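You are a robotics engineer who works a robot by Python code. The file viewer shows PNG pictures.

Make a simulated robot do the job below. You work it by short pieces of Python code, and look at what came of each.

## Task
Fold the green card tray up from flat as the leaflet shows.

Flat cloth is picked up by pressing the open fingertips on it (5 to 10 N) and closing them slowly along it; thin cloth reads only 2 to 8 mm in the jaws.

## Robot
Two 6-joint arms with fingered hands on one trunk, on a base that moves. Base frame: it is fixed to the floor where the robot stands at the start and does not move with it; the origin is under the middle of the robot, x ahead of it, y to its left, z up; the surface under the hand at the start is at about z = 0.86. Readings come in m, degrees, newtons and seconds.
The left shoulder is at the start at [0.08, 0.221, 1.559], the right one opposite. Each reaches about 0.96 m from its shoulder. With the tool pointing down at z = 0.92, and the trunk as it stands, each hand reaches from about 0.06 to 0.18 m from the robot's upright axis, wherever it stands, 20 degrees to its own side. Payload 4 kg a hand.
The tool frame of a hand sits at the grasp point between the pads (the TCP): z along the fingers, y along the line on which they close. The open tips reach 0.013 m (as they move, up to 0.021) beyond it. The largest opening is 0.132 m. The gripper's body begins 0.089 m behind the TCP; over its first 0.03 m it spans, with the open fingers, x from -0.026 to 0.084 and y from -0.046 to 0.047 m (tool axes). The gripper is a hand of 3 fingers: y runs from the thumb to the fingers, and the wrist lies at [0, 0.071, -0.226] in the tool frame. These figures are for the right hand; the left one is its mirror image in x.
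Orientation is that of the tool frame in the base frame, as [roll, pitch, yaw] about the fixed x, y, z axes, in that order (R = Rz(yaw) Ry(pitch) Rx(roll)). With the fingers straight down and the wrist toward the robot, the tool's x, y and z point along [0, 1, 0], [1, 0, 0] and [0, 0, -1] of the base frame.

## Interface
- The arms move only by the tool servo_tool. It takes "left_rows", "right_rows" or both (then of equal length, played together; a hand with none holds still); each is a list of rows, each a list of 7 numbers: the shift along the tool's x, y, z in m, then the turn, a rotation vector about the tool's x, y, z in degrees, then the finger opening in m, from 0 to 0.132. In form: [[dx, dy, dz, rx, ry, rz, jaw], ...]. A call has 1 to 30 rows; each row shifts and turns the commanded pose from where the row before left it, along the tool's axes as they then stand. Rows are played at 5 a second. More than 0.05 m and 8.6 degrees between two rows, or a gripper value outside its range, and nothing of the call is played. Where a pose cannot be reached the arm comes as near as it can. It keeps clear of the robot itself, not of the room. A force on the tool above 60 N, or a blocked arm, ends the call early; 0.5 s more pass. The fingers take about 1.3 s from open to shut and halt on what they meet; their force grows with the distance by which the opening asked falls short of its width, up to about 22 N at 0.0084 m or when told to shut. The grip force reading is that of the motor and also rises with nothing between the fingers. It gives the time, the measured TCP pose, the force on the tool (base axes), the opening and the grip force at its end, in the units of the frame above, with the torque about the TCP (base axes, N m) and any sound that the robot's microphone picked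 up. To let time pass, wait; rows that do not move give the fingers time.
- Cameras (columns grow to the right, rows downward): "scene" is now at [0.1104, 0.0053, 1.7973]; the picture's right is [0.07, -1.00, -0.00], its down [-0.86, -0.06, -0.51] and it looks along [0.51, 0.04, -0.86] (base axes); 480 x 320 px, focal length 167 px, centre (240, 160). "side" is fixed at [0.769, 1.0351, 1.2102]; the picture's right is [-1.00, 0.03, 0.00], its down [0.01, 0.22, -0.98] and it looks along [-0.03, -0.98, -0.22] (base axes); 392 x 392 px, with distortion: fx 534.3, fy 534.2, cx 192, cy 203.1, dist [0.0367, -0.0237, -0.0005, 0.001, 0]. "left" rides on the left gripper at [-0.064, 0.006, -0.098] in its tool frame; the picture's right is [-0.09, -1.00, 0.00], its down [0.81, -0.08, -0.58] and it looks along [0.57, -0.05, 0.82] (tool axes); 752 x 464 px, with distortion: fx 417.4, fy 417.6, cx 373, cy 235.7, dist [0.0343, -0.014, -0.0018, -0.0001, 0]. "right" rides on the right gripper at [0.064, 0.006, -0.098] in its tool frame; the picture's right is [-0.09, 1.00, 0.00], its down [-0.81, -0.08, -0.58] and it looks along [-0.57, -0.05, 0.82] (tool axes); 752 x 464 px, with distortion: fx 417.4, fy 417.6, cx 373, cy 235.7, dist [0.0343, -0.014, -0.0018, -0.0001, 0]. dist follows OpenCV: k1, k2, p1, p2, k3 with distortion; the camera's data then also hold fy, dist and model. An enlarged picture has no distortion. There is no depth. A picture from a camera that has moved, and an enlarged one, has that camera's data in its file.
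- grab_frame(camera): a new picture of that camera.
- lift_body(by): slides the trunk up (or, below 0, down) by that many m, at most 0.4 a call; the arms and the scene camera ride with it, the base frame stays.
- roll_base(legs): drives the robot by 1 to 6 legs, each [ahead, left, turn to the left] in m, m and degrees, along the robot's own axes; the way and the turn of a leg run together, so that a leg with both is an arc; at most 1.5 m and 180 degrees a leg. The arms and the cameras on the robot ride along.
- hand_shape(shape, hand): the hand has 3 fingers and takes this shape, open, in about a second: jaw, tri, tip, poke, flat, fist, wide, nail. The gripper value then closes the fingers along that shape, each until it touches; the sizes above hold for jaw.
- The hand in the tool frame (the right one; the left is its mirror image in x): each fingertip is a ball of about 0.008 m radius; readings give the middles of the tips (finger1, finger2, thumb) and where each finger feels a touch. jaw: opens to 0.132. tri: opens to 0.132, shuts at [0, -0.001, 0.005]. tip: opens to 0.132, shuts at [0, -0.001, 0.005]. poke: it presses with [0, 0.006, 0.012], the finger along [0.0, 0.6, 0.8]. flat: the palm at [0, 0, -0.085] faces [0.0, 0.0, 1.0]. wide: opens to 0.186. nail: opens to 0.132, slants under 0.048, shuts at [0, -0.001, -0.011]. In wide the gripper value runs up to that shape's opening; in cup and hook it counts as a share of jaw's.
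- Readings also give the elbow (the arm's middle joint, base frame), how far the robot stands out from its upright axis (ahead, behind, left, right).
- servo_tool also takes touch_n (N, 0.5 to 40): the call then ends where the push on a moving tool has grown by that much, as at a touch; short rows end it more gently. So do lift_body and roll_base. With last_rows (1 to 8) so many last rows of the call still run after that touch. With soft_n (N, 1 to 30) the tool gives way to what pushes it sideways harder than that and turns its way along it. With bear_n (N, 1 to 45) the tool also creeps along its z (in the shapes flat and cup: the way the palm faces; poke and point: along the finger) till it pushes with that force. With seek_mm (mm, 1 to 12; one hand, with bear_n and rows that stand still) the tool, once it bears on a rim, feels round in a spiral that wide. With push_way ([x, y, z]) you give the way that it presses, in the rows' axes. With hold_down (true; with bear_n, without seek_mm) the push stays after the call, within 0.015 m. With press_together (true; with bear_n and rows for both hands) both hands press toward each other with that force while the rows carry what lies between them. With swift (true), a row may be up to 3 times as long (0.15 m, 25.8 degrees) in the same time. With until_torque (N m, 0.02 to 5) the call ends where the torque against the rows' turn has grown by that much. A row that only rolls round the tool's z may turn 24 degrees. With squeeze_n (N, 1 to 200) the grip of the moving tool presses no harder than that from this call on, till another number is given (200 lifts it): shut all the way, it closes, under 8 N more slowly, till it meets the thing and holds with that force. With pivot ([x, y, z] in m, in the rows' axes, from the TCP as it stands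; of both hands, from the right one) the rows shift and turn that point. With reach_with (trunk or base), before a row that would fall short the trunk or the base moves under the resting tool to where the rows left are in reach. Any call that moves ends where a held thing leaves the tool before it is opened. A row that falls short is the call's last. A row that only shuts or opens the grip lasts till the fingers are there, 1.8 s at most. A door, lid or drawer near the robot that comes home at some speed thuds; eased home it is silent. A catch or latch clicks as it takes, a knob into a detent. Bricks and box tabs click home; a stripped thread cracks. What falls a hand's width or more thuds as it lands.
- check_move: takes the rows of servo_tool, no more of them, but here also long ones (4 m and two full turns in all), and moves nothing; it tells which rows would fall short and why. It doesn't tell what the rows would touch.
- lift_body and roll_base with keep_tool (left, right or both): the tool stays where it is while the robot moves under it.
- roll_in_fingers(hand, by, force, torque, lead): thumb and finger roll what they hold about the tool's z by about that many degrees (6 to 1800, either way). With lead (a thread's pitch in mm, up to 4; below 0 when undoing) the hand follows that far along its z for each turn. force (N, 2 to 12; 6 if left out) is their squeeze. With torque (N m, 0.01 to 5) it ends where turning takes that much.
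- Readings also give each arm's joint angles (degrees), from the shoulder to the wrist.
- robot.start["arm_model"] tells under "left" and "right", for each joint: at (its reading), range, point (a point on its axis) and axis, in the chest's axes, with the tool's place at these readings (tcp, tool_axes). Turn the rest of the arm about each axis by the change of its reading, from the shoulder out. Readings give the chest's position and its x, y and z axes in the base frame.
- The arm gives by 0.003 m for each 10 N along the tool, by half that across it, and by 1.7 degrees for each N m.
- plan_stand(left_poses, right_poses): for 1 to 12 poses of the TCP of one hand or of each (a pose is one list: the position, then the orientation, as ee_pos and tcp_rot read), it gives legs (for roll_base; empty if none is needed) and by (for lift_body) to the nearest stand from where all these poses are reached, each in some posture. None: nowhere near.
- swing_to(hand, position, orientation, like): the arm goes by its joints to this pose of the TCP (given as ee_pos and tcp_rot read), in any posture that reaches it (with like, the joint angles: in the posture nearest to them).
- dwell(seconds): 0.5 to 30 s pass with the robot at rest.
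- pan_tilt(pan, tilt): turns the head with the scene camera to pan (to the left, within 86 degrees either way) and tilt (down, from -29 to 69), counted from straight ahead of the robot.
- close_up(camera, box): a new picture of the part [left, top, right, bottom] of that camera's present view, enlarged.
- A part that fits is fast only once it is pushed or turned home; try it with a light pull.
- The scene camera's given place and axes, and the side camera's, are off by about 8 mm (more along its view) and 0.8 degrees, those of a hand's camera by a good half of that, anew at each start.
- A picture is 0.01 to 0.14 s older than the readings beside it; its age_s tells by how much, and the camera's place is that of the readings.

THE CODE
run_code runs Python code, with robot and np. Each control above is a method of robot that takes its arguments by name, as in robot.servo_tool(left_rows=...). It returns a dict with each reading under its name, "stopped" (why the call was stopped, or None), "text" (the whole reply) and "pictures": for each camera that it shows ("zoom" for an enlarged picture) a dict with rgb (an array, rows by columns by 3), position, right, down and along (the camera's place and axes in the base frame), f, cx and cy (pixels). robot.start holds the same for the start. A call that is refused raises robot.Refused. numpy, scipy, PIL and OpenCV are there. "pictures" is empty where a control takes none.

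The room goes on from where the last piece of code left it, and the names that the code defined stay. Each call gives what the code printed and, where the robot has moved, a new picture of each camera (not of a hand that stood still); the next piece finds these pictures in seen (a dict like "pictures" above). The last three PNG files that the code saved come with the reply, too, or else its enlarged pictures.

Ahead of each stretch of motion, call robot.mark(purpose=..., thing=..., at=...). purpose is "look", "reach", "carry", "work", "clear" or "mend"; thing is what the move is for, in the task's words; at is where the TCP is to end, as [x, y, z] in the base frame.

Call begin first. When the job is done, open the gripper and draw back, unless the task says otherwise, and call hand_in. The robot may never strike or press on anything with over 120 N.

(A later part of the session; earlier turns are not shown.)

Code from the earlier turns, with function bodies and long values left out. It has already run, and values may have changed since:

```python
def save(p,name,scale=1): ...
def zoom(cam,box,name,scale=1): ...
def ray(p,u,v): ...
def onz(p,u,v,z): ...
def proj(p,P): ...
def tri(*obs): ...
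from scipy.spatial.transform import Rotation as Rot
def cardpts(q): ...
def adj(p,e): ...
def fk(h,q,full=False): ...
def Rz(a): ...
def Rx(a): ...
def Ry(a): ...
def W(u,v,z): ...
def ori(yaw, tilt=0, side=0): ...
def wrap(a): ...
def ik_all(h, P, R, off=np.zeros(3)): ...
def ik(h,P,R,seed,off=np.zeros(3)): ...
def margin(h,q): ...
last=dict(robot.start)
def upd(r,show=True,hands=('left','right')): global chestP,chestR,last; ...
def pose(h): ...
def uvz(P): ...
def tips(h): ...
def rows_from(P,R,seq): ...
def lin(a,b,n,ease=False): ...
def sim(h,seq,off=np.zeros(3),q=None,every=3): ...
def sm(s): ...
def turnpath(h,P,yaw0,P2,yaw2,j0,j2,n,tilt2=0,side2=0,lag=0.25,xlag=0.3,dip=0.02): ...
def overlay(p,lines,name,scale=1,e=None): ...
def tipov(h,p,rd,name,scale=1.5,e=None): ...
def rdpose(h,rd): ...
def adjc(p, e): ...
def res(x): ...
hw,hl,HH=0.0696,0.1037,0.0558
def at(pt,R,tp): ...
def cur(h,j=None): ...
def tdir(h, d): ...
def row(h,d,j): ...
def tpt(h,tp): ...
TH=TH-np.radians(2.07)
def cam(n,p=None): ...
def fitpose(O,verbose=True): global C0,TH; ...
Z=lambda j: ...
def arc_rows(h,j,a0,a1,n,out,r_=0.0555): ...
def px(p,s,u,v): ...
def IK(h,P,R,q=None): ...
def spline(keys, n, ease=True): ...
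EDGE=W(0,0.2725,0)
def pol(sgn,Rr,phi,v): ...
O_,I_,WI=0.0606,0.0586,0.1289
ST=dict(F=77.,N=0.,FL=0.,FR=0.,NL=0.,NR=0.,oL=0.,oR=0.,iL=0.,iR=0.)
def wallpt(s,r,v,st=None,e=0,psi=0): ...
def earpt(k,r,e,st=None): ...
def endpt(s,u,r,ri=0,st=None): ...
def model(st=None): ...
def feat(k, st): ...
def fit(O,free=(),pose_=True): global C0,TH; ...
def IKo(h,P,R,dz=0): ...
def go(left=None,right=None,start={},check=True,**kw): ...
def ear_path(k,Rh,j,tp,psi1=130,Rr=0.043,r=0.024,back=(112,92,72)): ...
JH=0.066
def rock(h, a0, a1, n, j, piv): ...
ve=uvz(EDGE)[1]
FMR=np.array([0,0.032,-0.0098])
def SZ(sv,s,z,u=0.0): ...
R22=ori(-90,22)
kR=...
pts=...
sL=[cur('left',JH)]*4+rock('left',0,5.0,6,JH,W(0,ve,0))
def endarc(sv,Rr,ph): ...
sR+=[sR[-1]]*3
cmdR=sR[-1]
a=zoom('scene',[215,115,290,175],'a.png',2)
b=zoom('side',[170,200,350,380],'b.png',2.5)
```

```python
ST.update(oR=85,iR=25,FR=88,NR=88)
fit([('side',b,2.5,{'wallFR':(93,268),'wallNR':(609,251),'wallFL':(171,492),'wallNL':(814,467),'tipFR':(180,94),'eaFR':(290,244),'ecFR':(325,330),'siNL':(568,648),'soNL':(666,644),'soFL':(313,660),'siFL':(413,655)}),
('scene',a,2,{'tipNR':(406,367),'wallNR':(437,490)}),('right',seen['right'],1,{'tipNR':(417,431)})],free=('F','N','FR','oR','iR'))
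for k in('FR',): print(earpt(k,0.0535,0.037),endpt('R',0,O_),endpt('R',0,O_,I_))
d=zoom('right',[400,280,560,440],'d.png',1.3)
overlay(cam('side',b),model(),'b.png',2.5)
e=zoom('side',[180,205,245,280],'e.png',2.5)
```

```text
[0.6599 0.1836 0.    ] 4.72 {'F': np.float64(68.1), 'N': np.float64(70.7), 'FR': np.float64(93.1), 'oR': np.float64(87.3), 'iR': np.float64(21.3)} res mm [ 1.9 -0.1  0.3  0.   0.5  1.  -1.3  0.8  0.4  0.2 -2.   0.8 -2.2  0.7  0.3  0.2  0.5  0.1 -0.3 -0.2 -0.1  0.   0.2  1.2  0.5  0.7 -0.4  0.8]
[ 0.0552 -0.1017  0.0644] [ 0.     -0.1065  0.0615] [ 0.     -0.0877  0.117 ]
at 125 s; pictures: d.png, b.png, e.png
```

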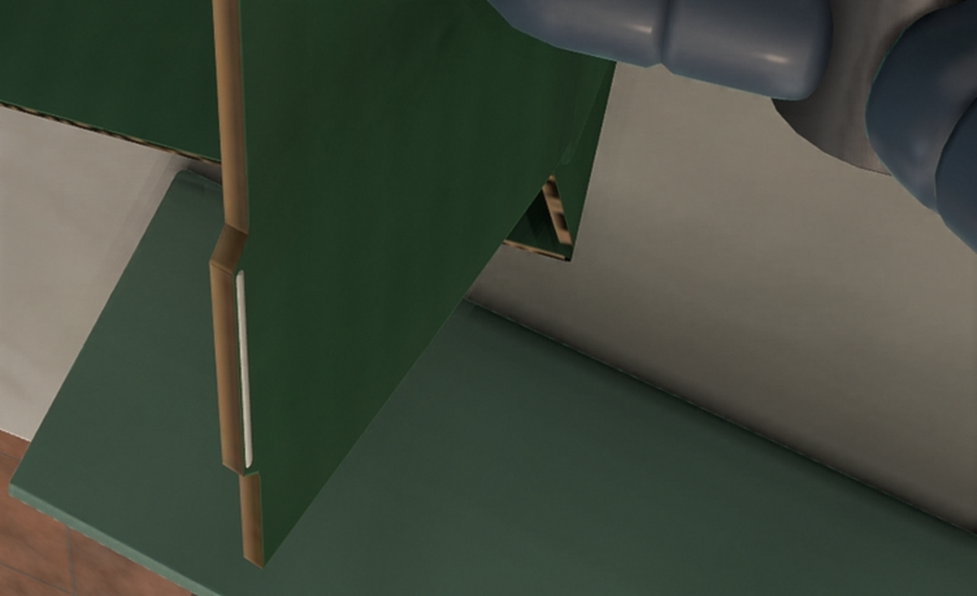

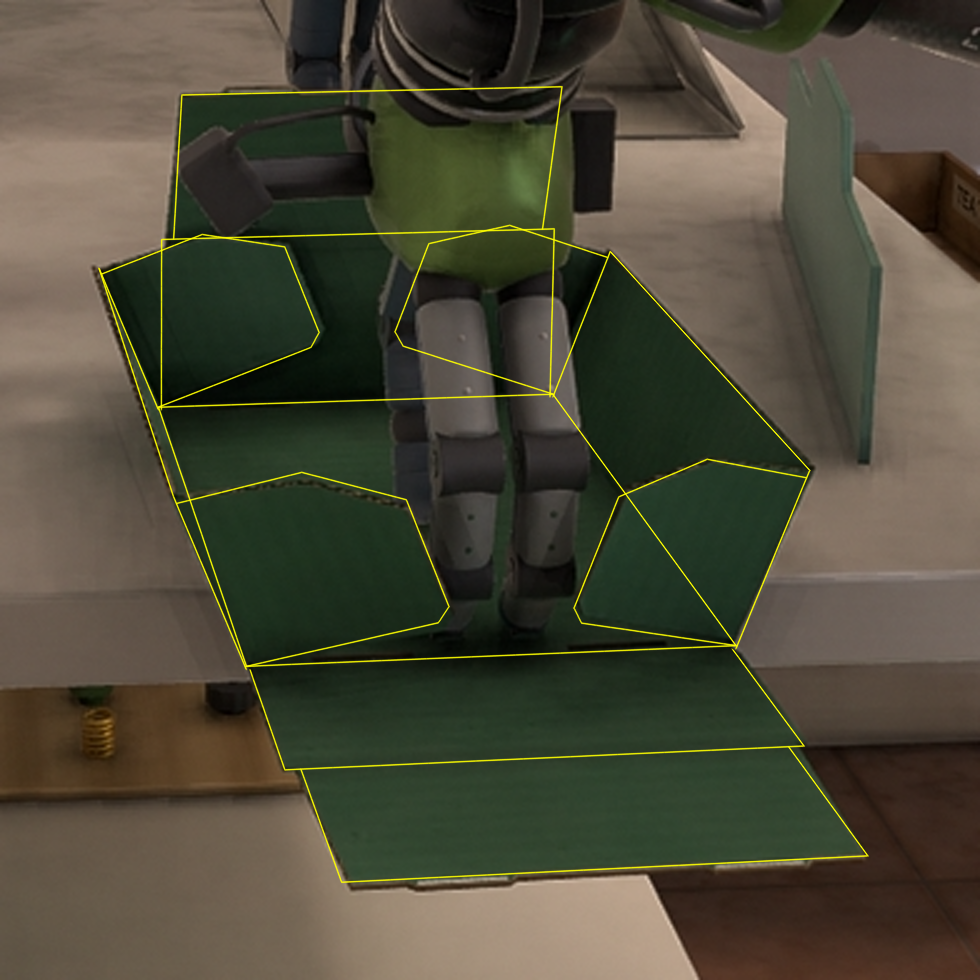

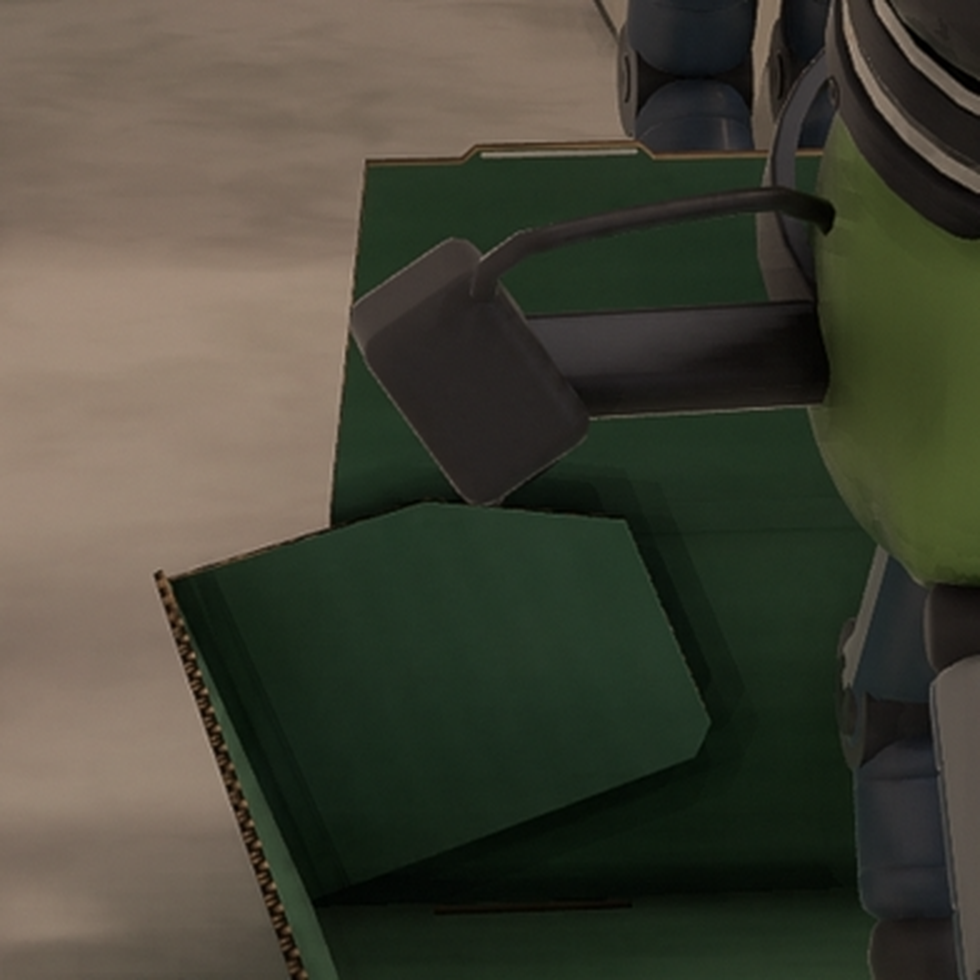

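```python
for yaw in (180,172,165):
    for side in (0,-25,25,-35,35,-45,45):
        R_=ori(yaw,0,side); P_=W(0,0.02,0.04)
        s=[q for q in ik_all('left',P_,R_) if margin('left',q)>-15 and q[5]<0]
        print(yaw,side,'z',(Rz(-np.degrees(TH))@R_[:,2]).round(2),[(q.round().astype(int).tolist(),round(margin('left',q))) for q in s])
```

```text
180 0 z [ 0.  0. -1.] [([-12, 15, 0, 100, -11, -76, -165], 7)]
180 -25 z [ 0.    0.42 -0.91] [([-22, 20, 0, 90, -36, -80, -165], 7)]
180 25 z [-0.   -0.42 -0.91] [([0, 12, 0, 101, 17, -70, -166], 6)]
180 -35 z [ 0.    0.57 -0.82] [([-26, 22, 0, 83, -45, -81, -165], 7)]
180 35 z [-0.   -0.57 -0.82] [([5, 11, 0, 99, 28, -67, -168], 4)]
180 -45 z [ 0.    0.71 -0.71] [([-29, 24, 0, 76, -54, -82, -165], 7)]
180 45 z [-0.   -0.71 -0.71] [([8, 10, 0, 95, 40, -64, -171], 1)]
172 0 z [ 0.  0. -1.] [([-11, 15, 0, 100, -5, -75, -173], -1)]
172 -25 z [ 0.06  0.42 -0.91] [([-22, 17, 0, 93, -32, -77, -173], -1)]
172 25 z [-0.06 -0.42 -0.91] [([1, 14, 0, 98, 23, -72, -175], -3)]
172 -35 z [ 0.08  0.57 -0.82] [([-26, 18, 0, 88, -42, -77, -172], 0)]
172 35 z [-0.08 -0.57 -0.82] [([6, 14, 0, 95, 34, -70, -176], -4)]
172 -45 z [ 0.1   0.7  -0.71] [([-29, 20, 0, 82, -52, -77, -171], 1)]
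172 45 z [-0.1  -0.7  -0.71] [([9, 14, 0, 90, 46, -69, -178], -6)]
165 0 z [ 0.  0. -1.] [([-9, 15, 0, 100, 1, -75, 179], -7)]
165 -25 z [ 0.11  0.41 -0.91] [([-21, 15, 0, 96, -27, -74, -180], -8)]
165 25 z [-0.11 -0.41 -0.91] [([2, 16, 0, 95, 28, -74, 178], -6)]
165 -35 z [ 0.15  0.55 -0.82] [([-25, 16, 0, 92, -38, -73, -178], -6)]
165 35 z [-0.15 -0.55 -0.82] [([6, 16, 0, 91, 39, -74, 177], -5)]
165 -45 z [ 0.18  0.68 -0.71] [([-29, 16, 0, 87, -49, -72, -177], -5)]
165 45 z [-0.18 -0.68 -0.71] [([10, 17, 0, 86, 49, -73, 176], -4)]
at 125 s; pictures: none, as the robot has not moved
```

```python
sR=[]
for ph in np.linspace(85,42,7):
    Rr=np.interp(ph,[42,90],[0.088,0.085]); R_=ori(-90,25)
    sR.append((at(endarc(-1,Rr,ph),R_,FMR),R_,0.048))
robot.mark(purpose='mend',thing='right end wall of the tray',at=sR[-1][0].tolist())
go(right=sR,start={'right':cur('right')}); cmdR=sR[-1]
print(tips('right'))
a=zoom('scene',[215,115,290,175],'a.png',2)
b=zoom('side',[170,200,350,380],'b.png',2.5)
```

```text
t 126.8 stopped None
  left uvz [0.002  0.051  0.0123] F [-0.5  1.8 15.1] M [-0.24  0.06 -0.03] w 0.0654 g 0.1 q [1.4, 21.3, 0.0, 86.6, 40.5, -100.9, 104.1]
  right uvz [ 0.0022 -0.138   0.0627] F [ 0.2  0.6 -0.4] M [ 0.01  0.02 -0.01] w 0.0477 g 0.0 q [-3.7, 27.5, 0.0, 76.9, 66.2, -97.2, 102.5]
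  > left_still pressing with: 16
  > left_touch: [[-0.0083, 0.041, 0.0104], [0.0133, 0.041, 0.0093], [0.0022, -0.0444, 0.0099]]
  > right joints allow a turn about the tool's z of: [60.0, -30.0]
[[ 0.015  -0.1724  0.0583]
 [-0.0101 -0.1722  0.0586]
 [ 0.0014 -0.113   0.0879]]
at 127 s; pictures: scene, right, side, a.png, b.png
```

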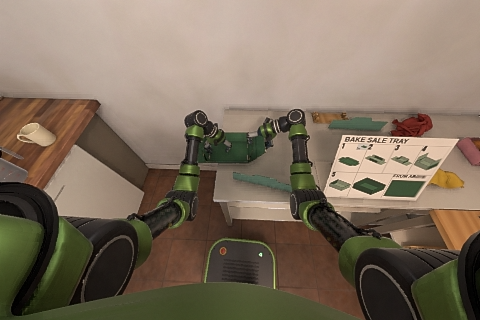

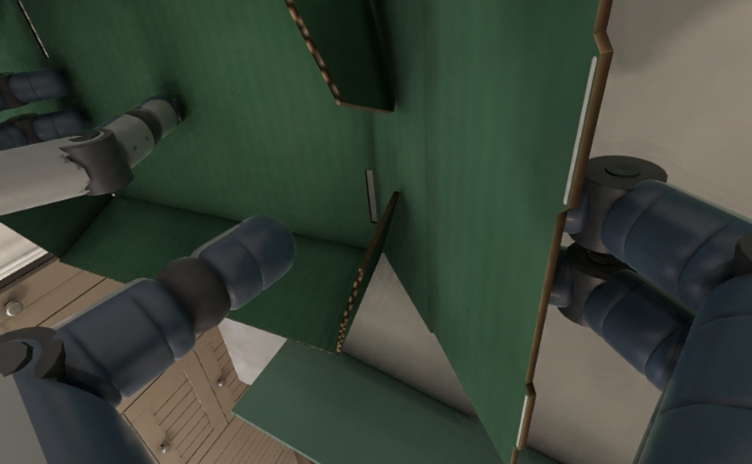

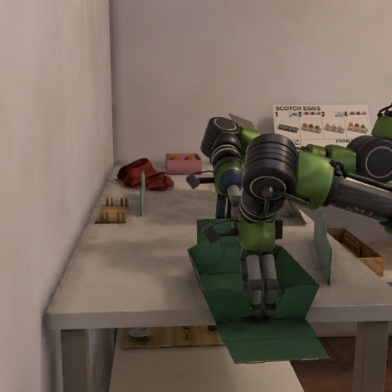

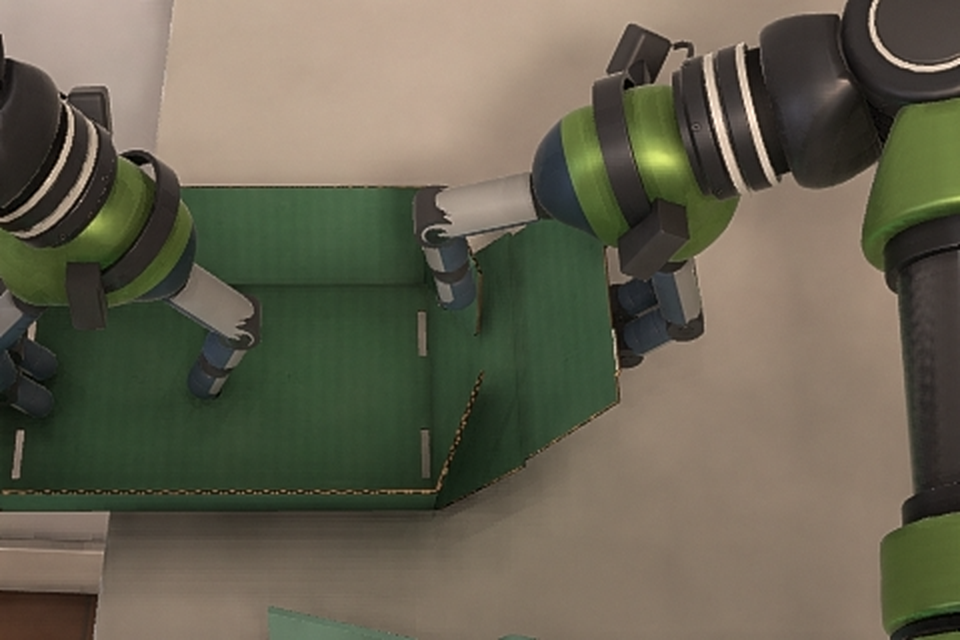

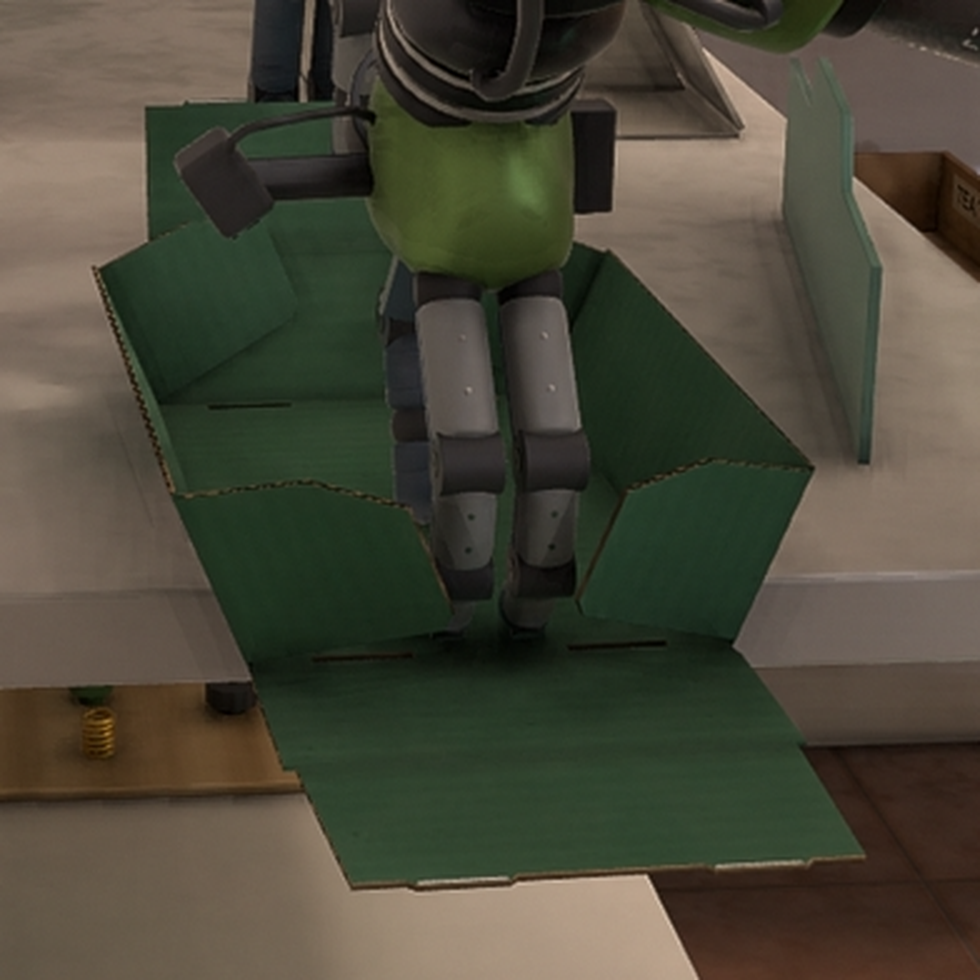

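```python
ST.update(oR=45,iR=8,FR=72,NR=72)
fit([('side',b,2.5,{'wallFR':(93,268),'wallNR':(608,251),'wallFL':(171,492),'wallNL':(814,467),'tipFR':(146,106),'siNL':(568,648),'soNL':(666,644),'soFL':(313,660),'siFL':(413,655),'soFR':(209,407),'siFR':(291,405)}),
('scene',a,2,{'tipNR':(619,402),'wallNR':(437,490),'crNR':(526,462),'soFR':(422,312),'siFR':(423,356),'siNR':(425,430),'soNR':(426,478)}),('right',seen['right'],1,{'crNR':(436,333),'wallNR':(338,351),'siNR':(369,171),'soNR':(374,222)})],free=('F','N','oR','iR'))
A_=endpt('R',0,O_); B_=endpt('R',0,O_,I_); f_=tips('right')[:2].mean(0)
dd=(B_-A_)/np.linalg.norm(B_-A_); print(A_,B_,'gap',np.linalg.norm(np.cross((f_-A_)*[0,1,1],dd)))
r=upd(robot.dwell(seconds=0.6))
```

```text
[0.6606 0.1842 0.    ] 5.0 {'F': np.float64(68.0), 'N': np.float64(70.3), 'oR': np.float64(44.6), 'iR': np.float64(6.8)} res mm [ 0.5  0.3 -0.2  0.2  0.2  1.5 -1.2  1.  -0.8 -0.2  0.1  0.4  0.3  0.3 -0.4  0.2 -0.2  0.3  0.3  0.4  0.   0.1 -0.3  0.7  0.2  0.3  0.7 -2.1  0.2 -0.3  0.3
  0.1  0.2 -0.3  0.2  0.  -0.3 -1.8 -0.   1.8 -0.3  1.5 -0.2  1.8]
[ 0.     -0.1468  0.0436] [ 0.     -0.1834  0.0894] gap 0.011064967953349606
t 127.4 stopped None
  left uvz [0.0015 0.0505 0.0126] F [ 0.2  1.  16.5] M [-0.12  0.05 -0.03] w 0.0657 g 0.1 q [1.4, 21.3, 0.0, 86.6, 40.5, -100.9, 104.1]
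  right uvz [ 0.0003 -0.1401  0.0627] F [-0.5  0.2 -0.1] M [ 0.05  0.01 -0.02] w 0.0477 g 0.1 q [-3.7, 27.4, 0.0, 76.9, 66.2, -97.2, 102.5]
  > left_mean force: [-0.58, 1.06, 16.1]
  > left_still pressing with: 16
  > left_touch: [[-0.0084, 0.0412, 0.0103], [0.0142, 0.041, 0.0099], [0.0031, -0.0456, 0.0102]]
  > right_mean force: [0.02, -0.25, -0.24]
at 127 s; pictures: scene, side
```

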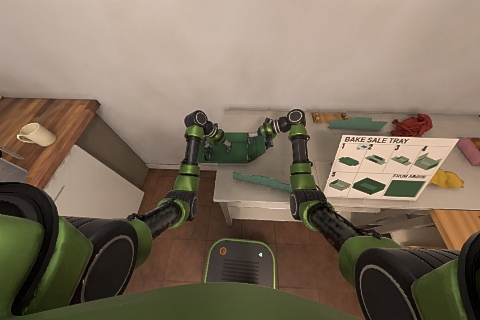

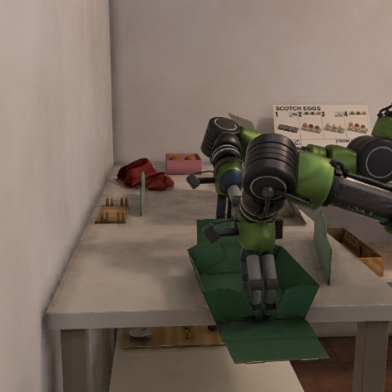

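```python
def handpts(P,R,wide=False):
    y=0.112 if wide else 0.078
    pts=[(0,-y,0.013),(0.02,y,0.013),(-0.02,y,0.013),(-0.09,0,-0.09),(0.04,0,-0.12),(0,0.047,-0.1),(0,-0.047,-0.1)]
    return np.array([uvz(P+R@np.array(p)) for p in pts])
Pup=W(0,0.065,0.10); Rup=ori(90)
q0=ik('left',Pup,Rup,last['left_joint angles']); print(q0,margin('left',q0))
Pst=W(0,0.03,0.10); Rst=ori(180)
q1=ik('left',Pst,Rst,[-12,15,0,100,-11,-76,-165]); print(q1,margin('left',q1))
for s in np.linspace(0,1,11):
    P_,R_=fk('left',q0+(q1-q0)*s); H=handpts(P_,R_); print(round(s,1),uvz(P_).round(3),'min',H.min(0).round(3),'max',H.max(0).round(3))
```

```text
[   3.1028   26.02      0.       94.0288   43.6651 -111.4984  111.8104] 3.501601848650779
[ -10.4892   18.5983    0.      105.713    -9.9104  -85.5618 -167.1885] 4.811483899424331
0.0 [-0.     0.065  0.1  ] min [-0.04  -0.013  0.087] max [0.09  0.143 0.22 ]
0.1 [0.05  0.061 0.104] min [-0.027 -0.012  0.082] max [0.099 0.142 0.218]
0.2 [0.09  0.045 0.123] min [-0.007 -0.015  0.084] max [0.151 0.117 0.239]
0.3 [0.113 0.018 0.147] min [ 0.007 -0.039  0.09 ] max [0.174 0.078 0.246]
0.4 [ 0.116 -0.016  0.168] min [ 0.012 -0.058  0.096] max [0.174 0.071 0.251]
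0.5 [ 0.1   -0.049  0.176] min [-0.022 -0.09   0.099] max [0.145 0.057 0.257]
0.6 [ 0.072 -0.071  0.17 ] min [-0.05  -0.128  0.097] max [0.091 0.038 0.252]
0.7 [ 0.04  -0.074  0.15 ] min [-0.061 -0.134  0.091] max [0.076 0.033 0.238]
0.8 [ 0.014 -0.057  0.125] min [-0.056 -0.119  0.084] max [0.072 0.049 0.237]
0.9 [-0.001 -0.019  0.105] min [-0.081 -0.067  0.081] max [0.072 0.092 0.23 ]
1.0 [-0.    0.03  0.1 ] min [-0.078 -0.01   0.087] max [0.078 0.12  0.22 ]
at 127 s; pictures: none, as the robot has not moved
```

```python
Pup=W(0.01,0.145,0.105); Rup=ori(98)
q0=ik('left',Pup,Rup,last['left_joint angles']); print(q0,margin('left',q0))
Pst=W(0,0.10,0.11); Rst=ori(188)
q1=ik('left',Pst,Rst,[-12,15,0,100,-11,-76,-165]); print(q1,margin('left',q1))
Hs=np.array([handpts(*fk('left',q0+(q1-q0)*s)) for s in np.linspace(0,1,21)]).reshape(-1,3); print(Hs.min(0),Hs.max(0))
assert margin('left',q0)>1.5 and margin('left',q1)>1.5
cL=cur('left',JH); cL=(cL[0]+[0,0,-0.006],cL[1],JH)
kL=[cL,(W(0,0.05,0.05),ori(90),JH),(W(0.002,0.065,0.088),ori(92),JH+0.002),(Pup,Rup,0.09)]
sL=[cL]*2+spline(kL,9)
R22=ori(-90,22)
sR=lin(cur('right',0.048),(at(endarc(-1,0.09,34),R22,FMR),R22,0.048),3); sR+=[sR[-1]]*8
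robot.mark(purpose='mend',thing='long walls of the tray',at=Pst.tolist())
go(left=sL,right=sR,start={'left':cL}); cmdR=sR[-1]
print(tips('left'),tips('right'))
b=zoom('side',[170,200,350,380],'b.png',2.5)
```

```text
[  11.9155   26.8451    0.       93.5681   43.9506 -112.2552  111.5202] 2.744844117127869
[  -3.0295   17.7951    0.      108.8281  -10.242   -87.9175 -167.1716] 4.8283636600753255
[-0.08   -0.0586  0.087 ] [0.1849 0.2284 0.2636]
t 130.4 stopped None
  left uvz [0.011  0.1448 0.105 ] F [-0.6  0.1  0.3] M [ 0.03 -0.04 -0.04] w 0.089 g 0.1 q [11.8, 26.3, 0.0, 95.2, 43.7, -113.1, 112.1]
  right uvz [ 0.0007 -0.1485  0.0539] F [-0.3  0.4 -0.8] M [0.03 0.01 0.04] w 0.0477 g 0.0 q [-3.8, 27.2, 0.0, 77.3, 63.2, -97.6, 102.4]
  > left joints allow a turn about the tool's z of: [0.0, -70.0]
  > right joints allow a turn about the tool's z of: [70.0, -30.0]
[[ 0.0158  0.199   0.0997]
 [-0.008   0.195   0.1008]
 [ 0.0178  0.092   0.0998]] [[ 0.0132 -0.1832  0.0513]
 [-0.0119 -0.1828  0.0516]
 [ 0.0001 -0.1222  0.0777]]
at 130 s; pictures: scene, right, left, side, b.png
```

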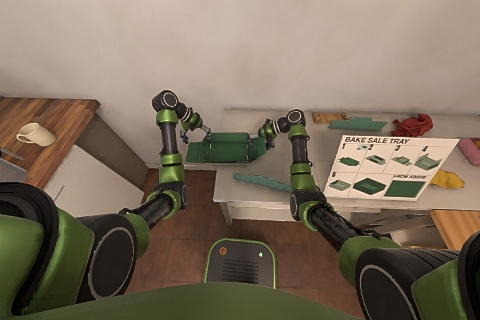

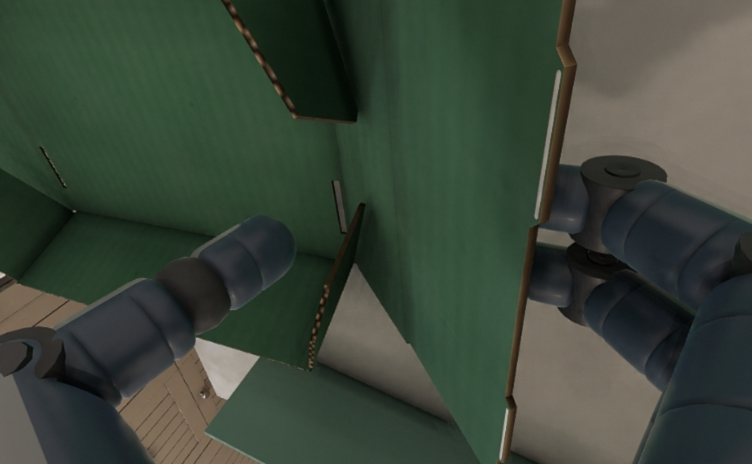

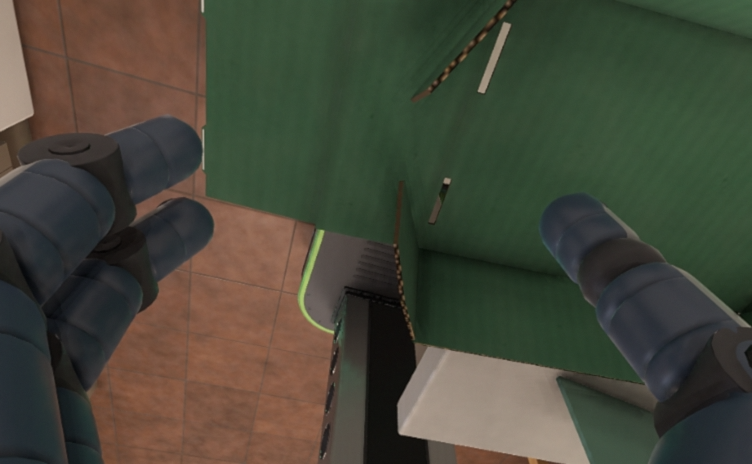

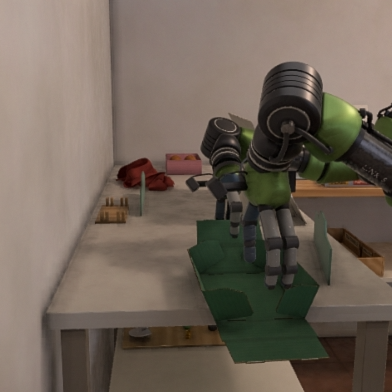

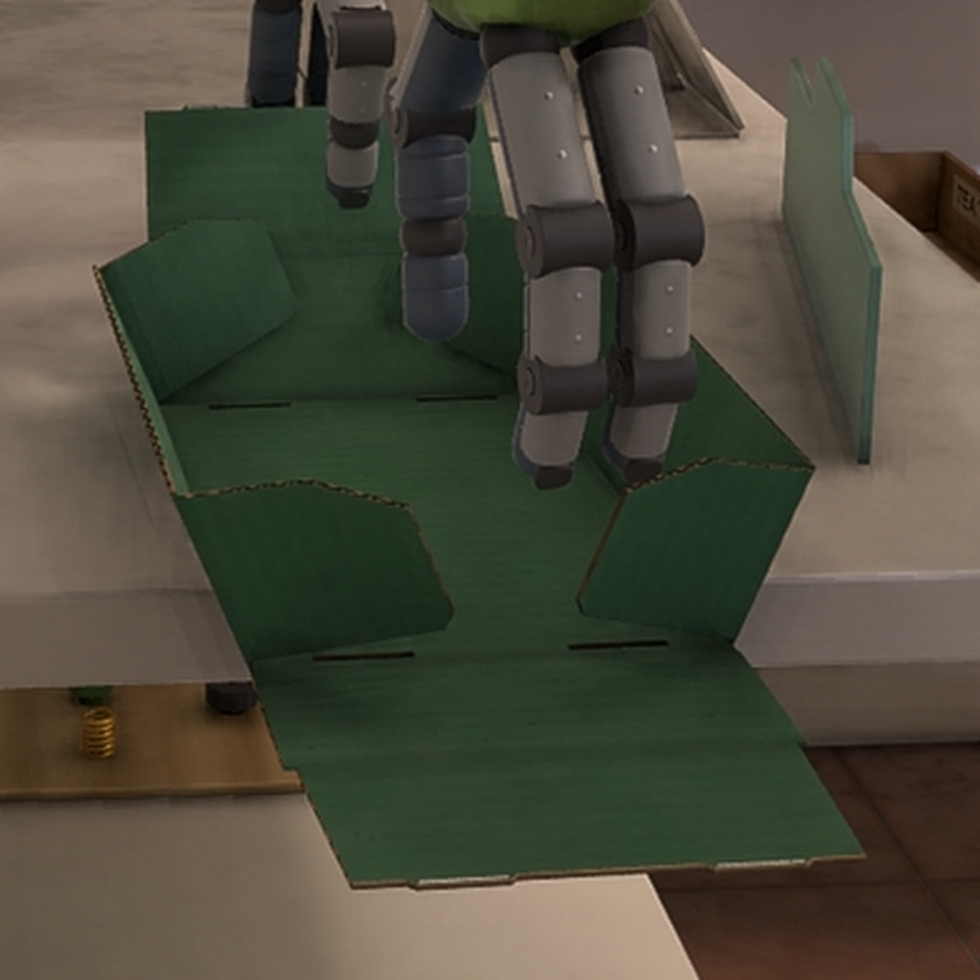

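```python
r=upd(robot.swing_to(hand='left',position=Pst.tolist(),orientation=Rot.from_matrix(Rst).as_euler('xyz',degrees=True).tolist(),like=[float(x) for x in q1]))
upd(robot.hand_shape(shape='wide',hand='left'),hands=('left',))
print(last['left_fingertips'],tips('left'))
b=zoom('side',[150,170,360,380],'b.png',2.5)
```

```text
t 136.3 stopped None
  left uvz [-0.0003  0.0997  0.1098] F [ 0.7  0.5 -0.7] M [-0.01 -0.01  0.01] w 0.0891 g 0.1 q [-3.1, 17.3, 0.0, 110.4, -10.3, -88.9, -167.0]
  right uvz [-0.0003 -0.1476  0.0531] F [-0.4 -0.1  0.4] M [0.02 0.   0.01] w 0.0477 g 0.1 q [-3.9, 27.1, 0.0, 77.4, 63.2, -97.6, 102.5]
t 137.2 stopped None
  left uvz [-0.0005  0.0998  0.1096] F [ 0.1 -0.7  0.2] M [-0.02  0.03  0.  ] w 0.1828 g 0.0 q [-3.1, 17.2, 0.0, 110.5, -10.2, -88.9, -167.0]
[[-0.0119, 0.1011, -0.0115], [0.0123, 0.1017, -0.0118], [0.0007, -0.0997, -0.0132]] [[-0.1022  0.0972  0.1212]
 [-0.0993  0.0732  0.1216]
 [ 0.0983  0.1134  0.1226]]
at 137 s; pictures: scene, left, side, b.png
```

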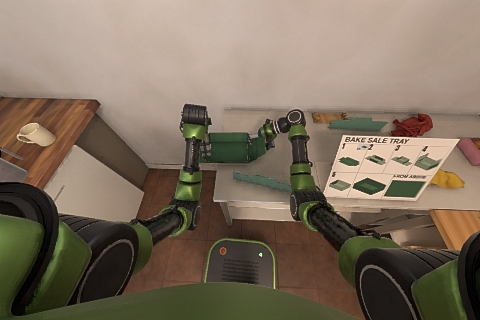

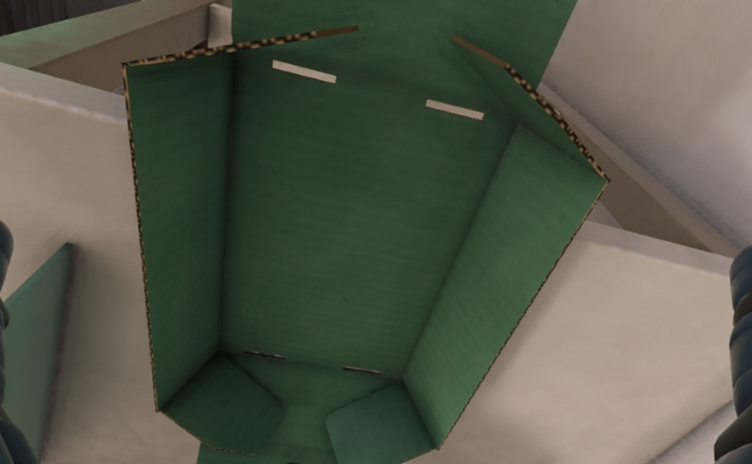

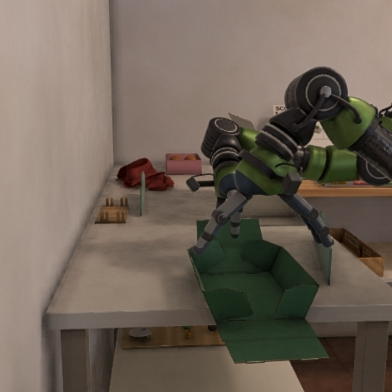

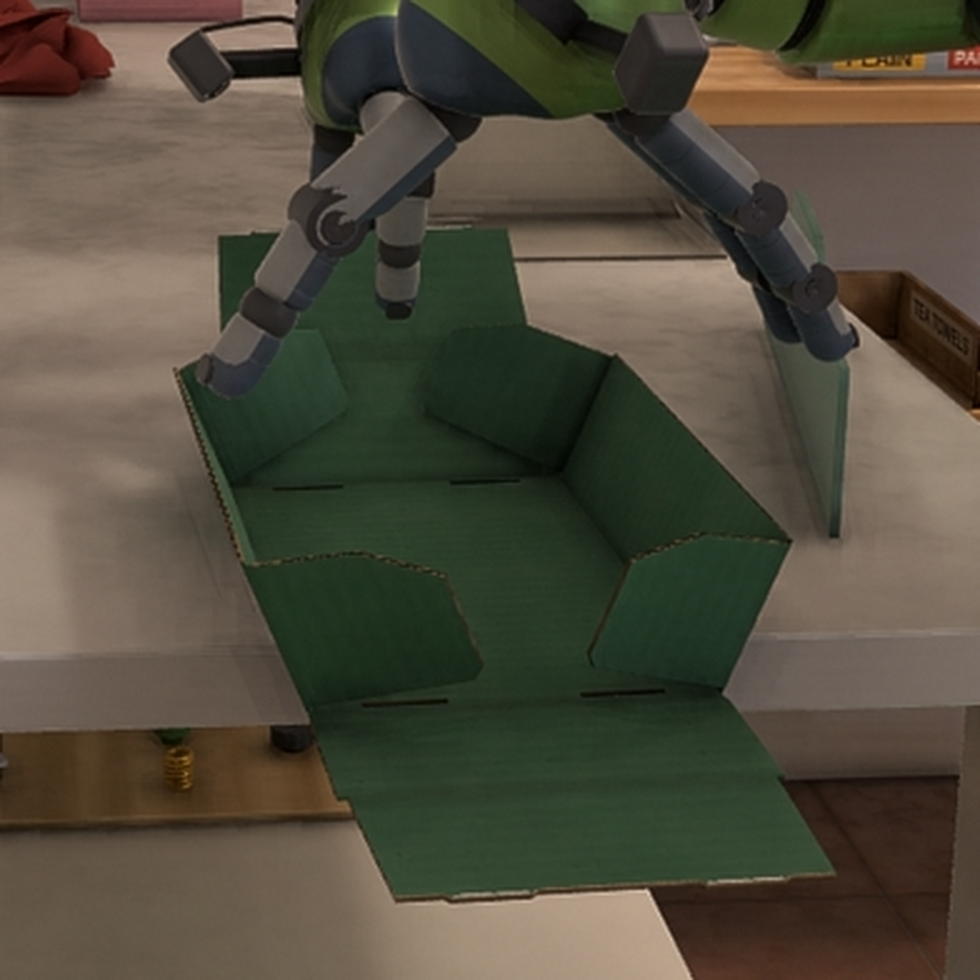

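```python
fit([('side',b,2.5,{'wallFR':(177,370),'wallNR':(615,355),'wallFL':(245,564),'wallNL':(792,541),'siNL':(581,695),'soNL':(665,691),'soFL':(363,705),'siFL':(447,701),'soFR':(273,489),'siFR':(344,487),'siNR':(450,483),'soNR':(520,481)}),
('left',seen['left'],1,{'wallNL':(124,65),'wallFL':(609,181),'wallNR':(158,411),'wallFR':(438,449),'soNL':(273,64),'siNL':(336,80),'siFL':(426,103),'soFL':(484,116)})],free=('F','N'))
RS=ori(180); VS=0.03
kL=[cur('left',0.186),(W(0.0005,0.045,0.085),ori(182),0.186),(W(0.0005,VS,0.06),RS,0.186),(W(0.0005,VS,0.044),RS,0.186)]
sL=spline(kL,8)+[(W(0.0005,VS,0.044),RS,j) for j in (0.178,0.17,0.162,0.156,0.151,0.151,0.151)]
robot.mark(purpose='work',thing='long walls of the tray',at=sL[-1][0].tolist())
go(left=sL,squeeze_n=6); cmdL=sL[-1]
print(last['left_fingertips'],tips('left'))
b=zoom('side',[150,170,360,380],'b.png',2.5)
```

```text
[0.6611 0.1838 0.    ] 5.12 {'F': np.float64(68.3), 'N': np.float64(69.1)} res mm [-1.1  0.1 -0.   0.6 -1.2  0.6 -0.8  0.9 -0.3  0.4 -0.2  0.4 -0.9  0.3 -0.3  0.4 -0.3  0.4 -0.9  0.2  0.1  0.3 -0.6  0.1  0.7 -0.4 -2.1 -1.1 -0.4 -0.8 -1.5
 -1.6 -0.4  0.1 -1.1  0.  -0.3  0.1 -1.4  0.4]
t 141.5 stopped None
  left uvz [0.0022 0.0309 0.0454] F [ 0.5 -0.1  3.1] M [ 0.   -0.11  0.02] w 0.1751 g 4.6 q [-10.9, 14.7, 0.0, 101.9, -10.8, -77.9, -165.7]
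  right uvz [-0.0012 -0.1475  0.0533] F [-1.1 -0.4 -0.5] M [-0.01  0.01 -0.01] w 0.0477 g 0.1 q [-3.8, 27.2, 0.0, 77.4, 63.2, -97.6, 102.4]
  > left_mean force: [0.18, 0.17, 1.34]
  > left_touch: [-, [0.0117, 0.0831, -0.011], [-0.0004, -0.0867, -0.0101]]
  > right_mean force: [-0.04, -0.15, 0.04]
  > left joints allow a turn about the tool's z of: [0.0, -80.0]
[[-0.012, 0.092, -0.0065], [0.012, 0.0922, -0.0067], [0.0002, -0.096, -0.0086]] [[-0.0899  0.0427  0.0519]
 [-0.09    0.0187  0.0518]
 [ 0.0981  0.0307  0.0542]]
at 142 s; pictures: scene, left, side, b.png
```

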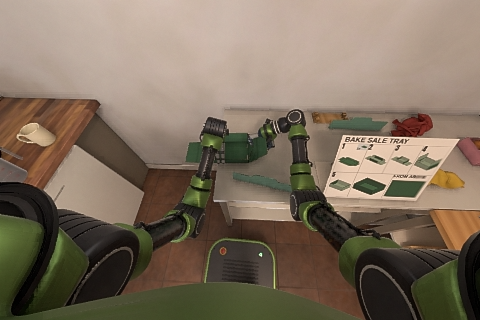

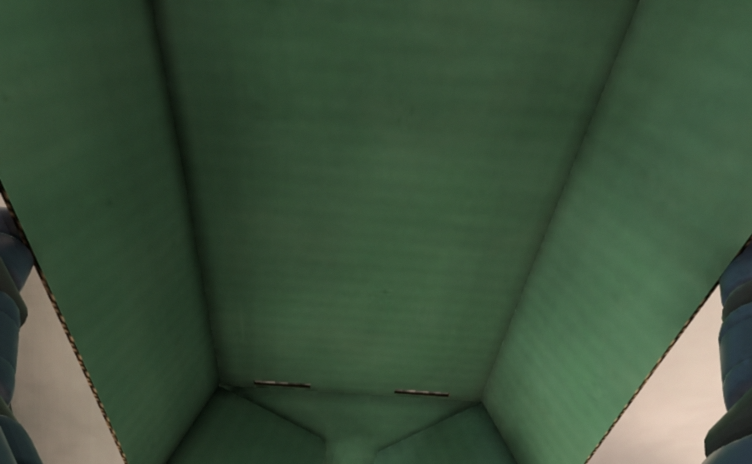

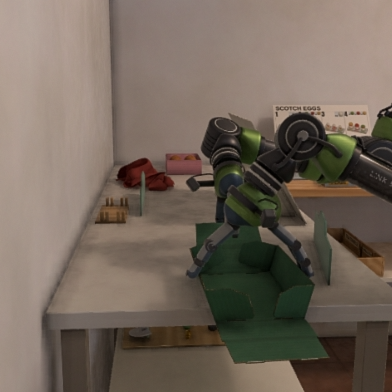

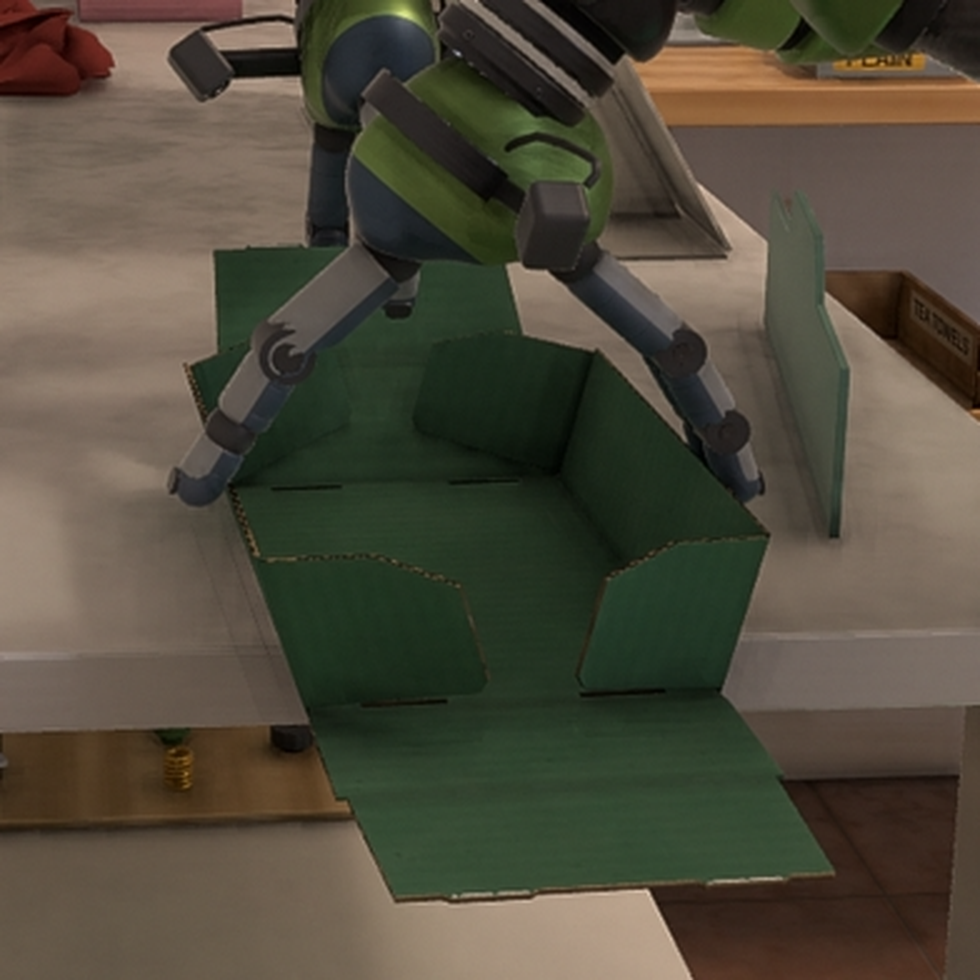

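```python
upd(robot.servo_tool(left_rows=[Z(0.166),Z(0.158),Z(0.151),Z(0.151)],squeeze_n=10))
print(last['left_fingertips'],tips('left'))
b=zoom('side',[150,170,360,380],'b.png',2.5)
a=zoom('scene',[185,115,290,185],'a.png',2)
```

```text
t 143.0 stopped None
  left uvz [0.0021 0.0309 0.0452] F [-1.2  0.1  2.9] M [ 0.03 -0.02 -0.03] w 0.1643 g 9.7 q [-10.8, 14.8, 0.0, 101.9, -10.8, -78.0, -165.7]
  right uvz [-0.0012 -0.1475  0.0533] F [-0.1 -0.5  0.3] M [ 0.    0.02 -0.01] w 0.0477 g 0.0 q [-3.8, 27.2, 0.0, 77.4, 63.2, -97.6, 102.5]
  > left_mean force: [0.27, 0.13, 2.08]
  > left_touch: [[-0.0124, 0.0761, -0.0124], [0.0119, 0.076, -0.0114], [0.0003, -0.0781, -0.0119]]
  > right_mean force: [0.16, 0.05, -0.22]
  > left joints allow a turn about the tool's z of: [0.0, -80.0]
[[-0.0121, 0.0863, -0.0029], [0.0116, 0.0855, -0.0029], [0.0, -0.09, -0.0064]] [[-0.0843  0.0428  0.0482]
 [-0.0834  0.0191  0.048 ]
 [ 0.0921  0.031   0.0516]]
at 144 s; pictures: scene, left, side, b.png, a.png
```

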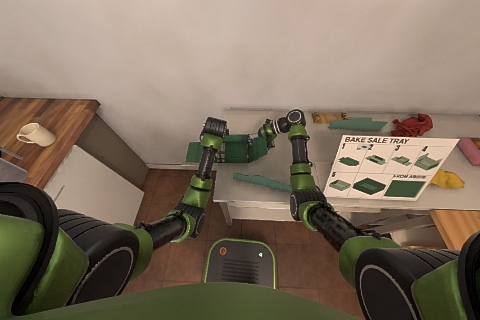

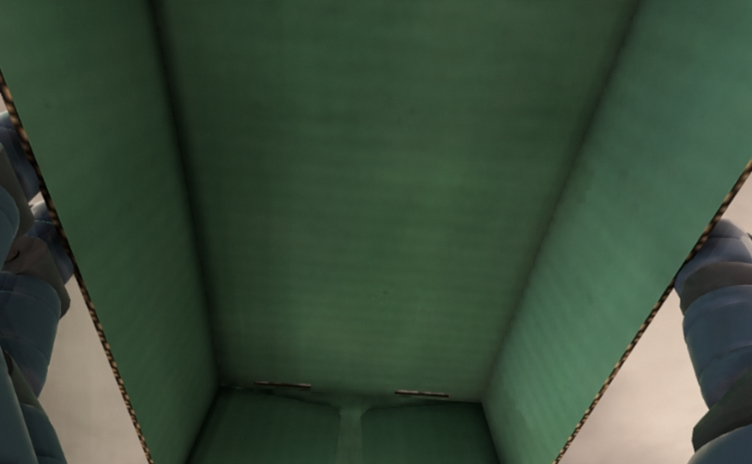

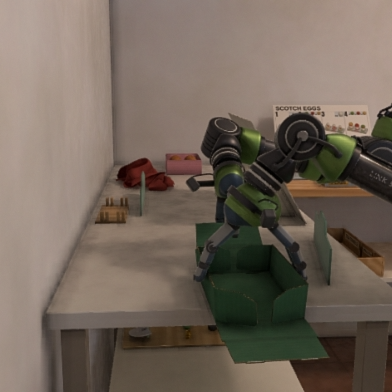

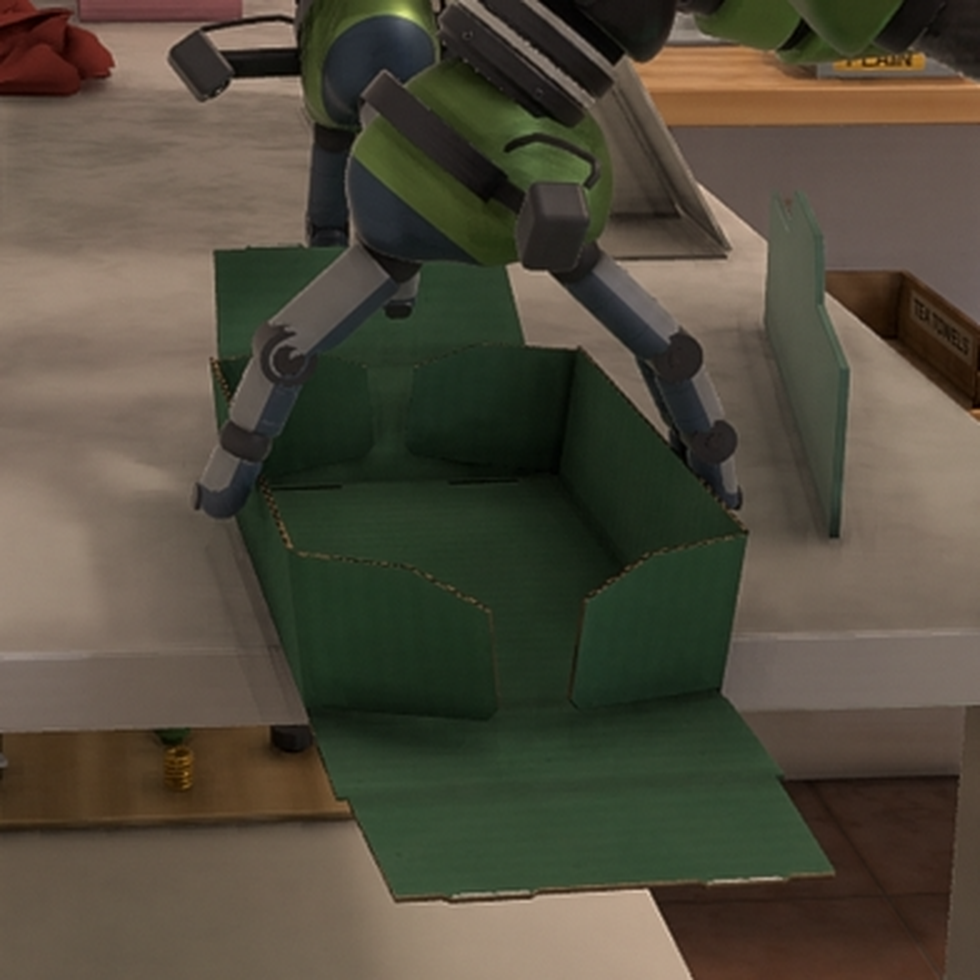

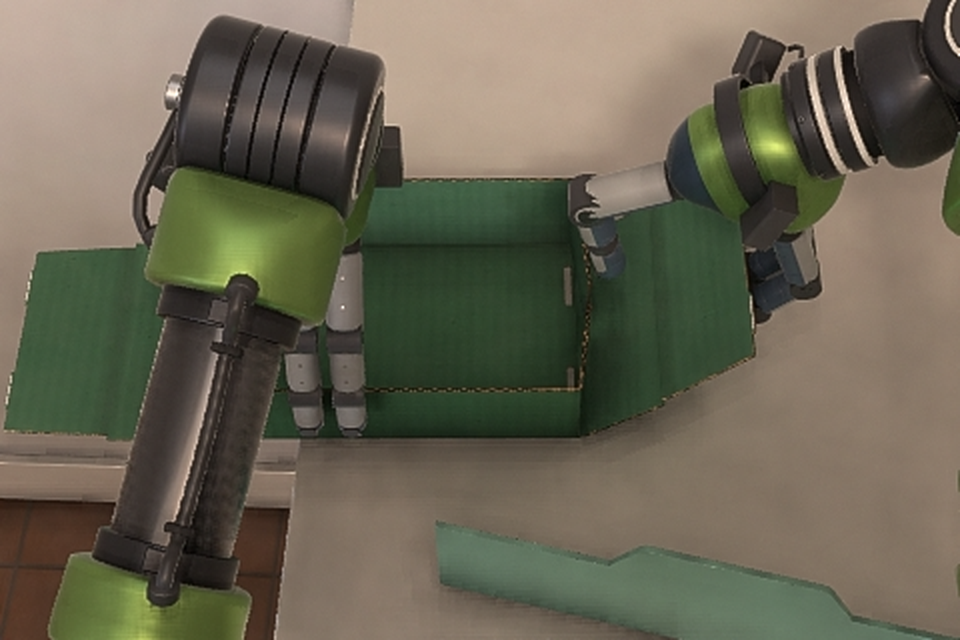

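```python
upd(robot.servo_tool(left_rows=[row('left',(-0.0015,0,0),0.158),row('left',(-0.001,0,0),0.153),Z(0.150),Z(0.150),Z(0.150)],squeeze_n=200))
print(last['left_fingertips'],tips('left'))
b=zoom('side',[150,170,360,380],'b.png',2.5)
```

```text
t 145.8 stopped None
  left uvz [-0.0014  0.0298  0.0462] F [-1.6 -0.2  5.2] M [ 0.03 -0.23 -0.01] w 0.1335 g 2.7 q [-11.0, 14.3, 0.0, 102.6, -10.9, -77.9, -165.6]
  right uvz [-0.0015 -0.1475  0.0535] F [-0.1  0.9  0.1] M [-0.01  0.01 -0.04] w 0.0477 g 0.0 q [-3.8, 27.2, 0.0, 77.3, 63.2, -97.6, 102.4]
  > left_mean force: [-0.39, 0.03, 2.11]
  > left_touch: [[-0.0121, 0.0672, -0.0036], [0.0116, 0.067, -0.0045], [-0.0002, -0.0686, -0.0123]]
  > right_mean force: [-0.01, -0.09, -0.04]
  > left joints allow a turn about the tool's z of: [0.0, -80.0]
[[-0.0122, 0.0728, 0.0031], [0.0121, 0.0731, 0.0034], [0.0004, -0.0806, 0.0006]] [[-0.0741  0.042   0.0427]
 [-0.0744  0.0178  0.0422]
 [ 0.0792  0.0294  0.0462]]
at 146 s; pictures: scene, left, side, b.png
```

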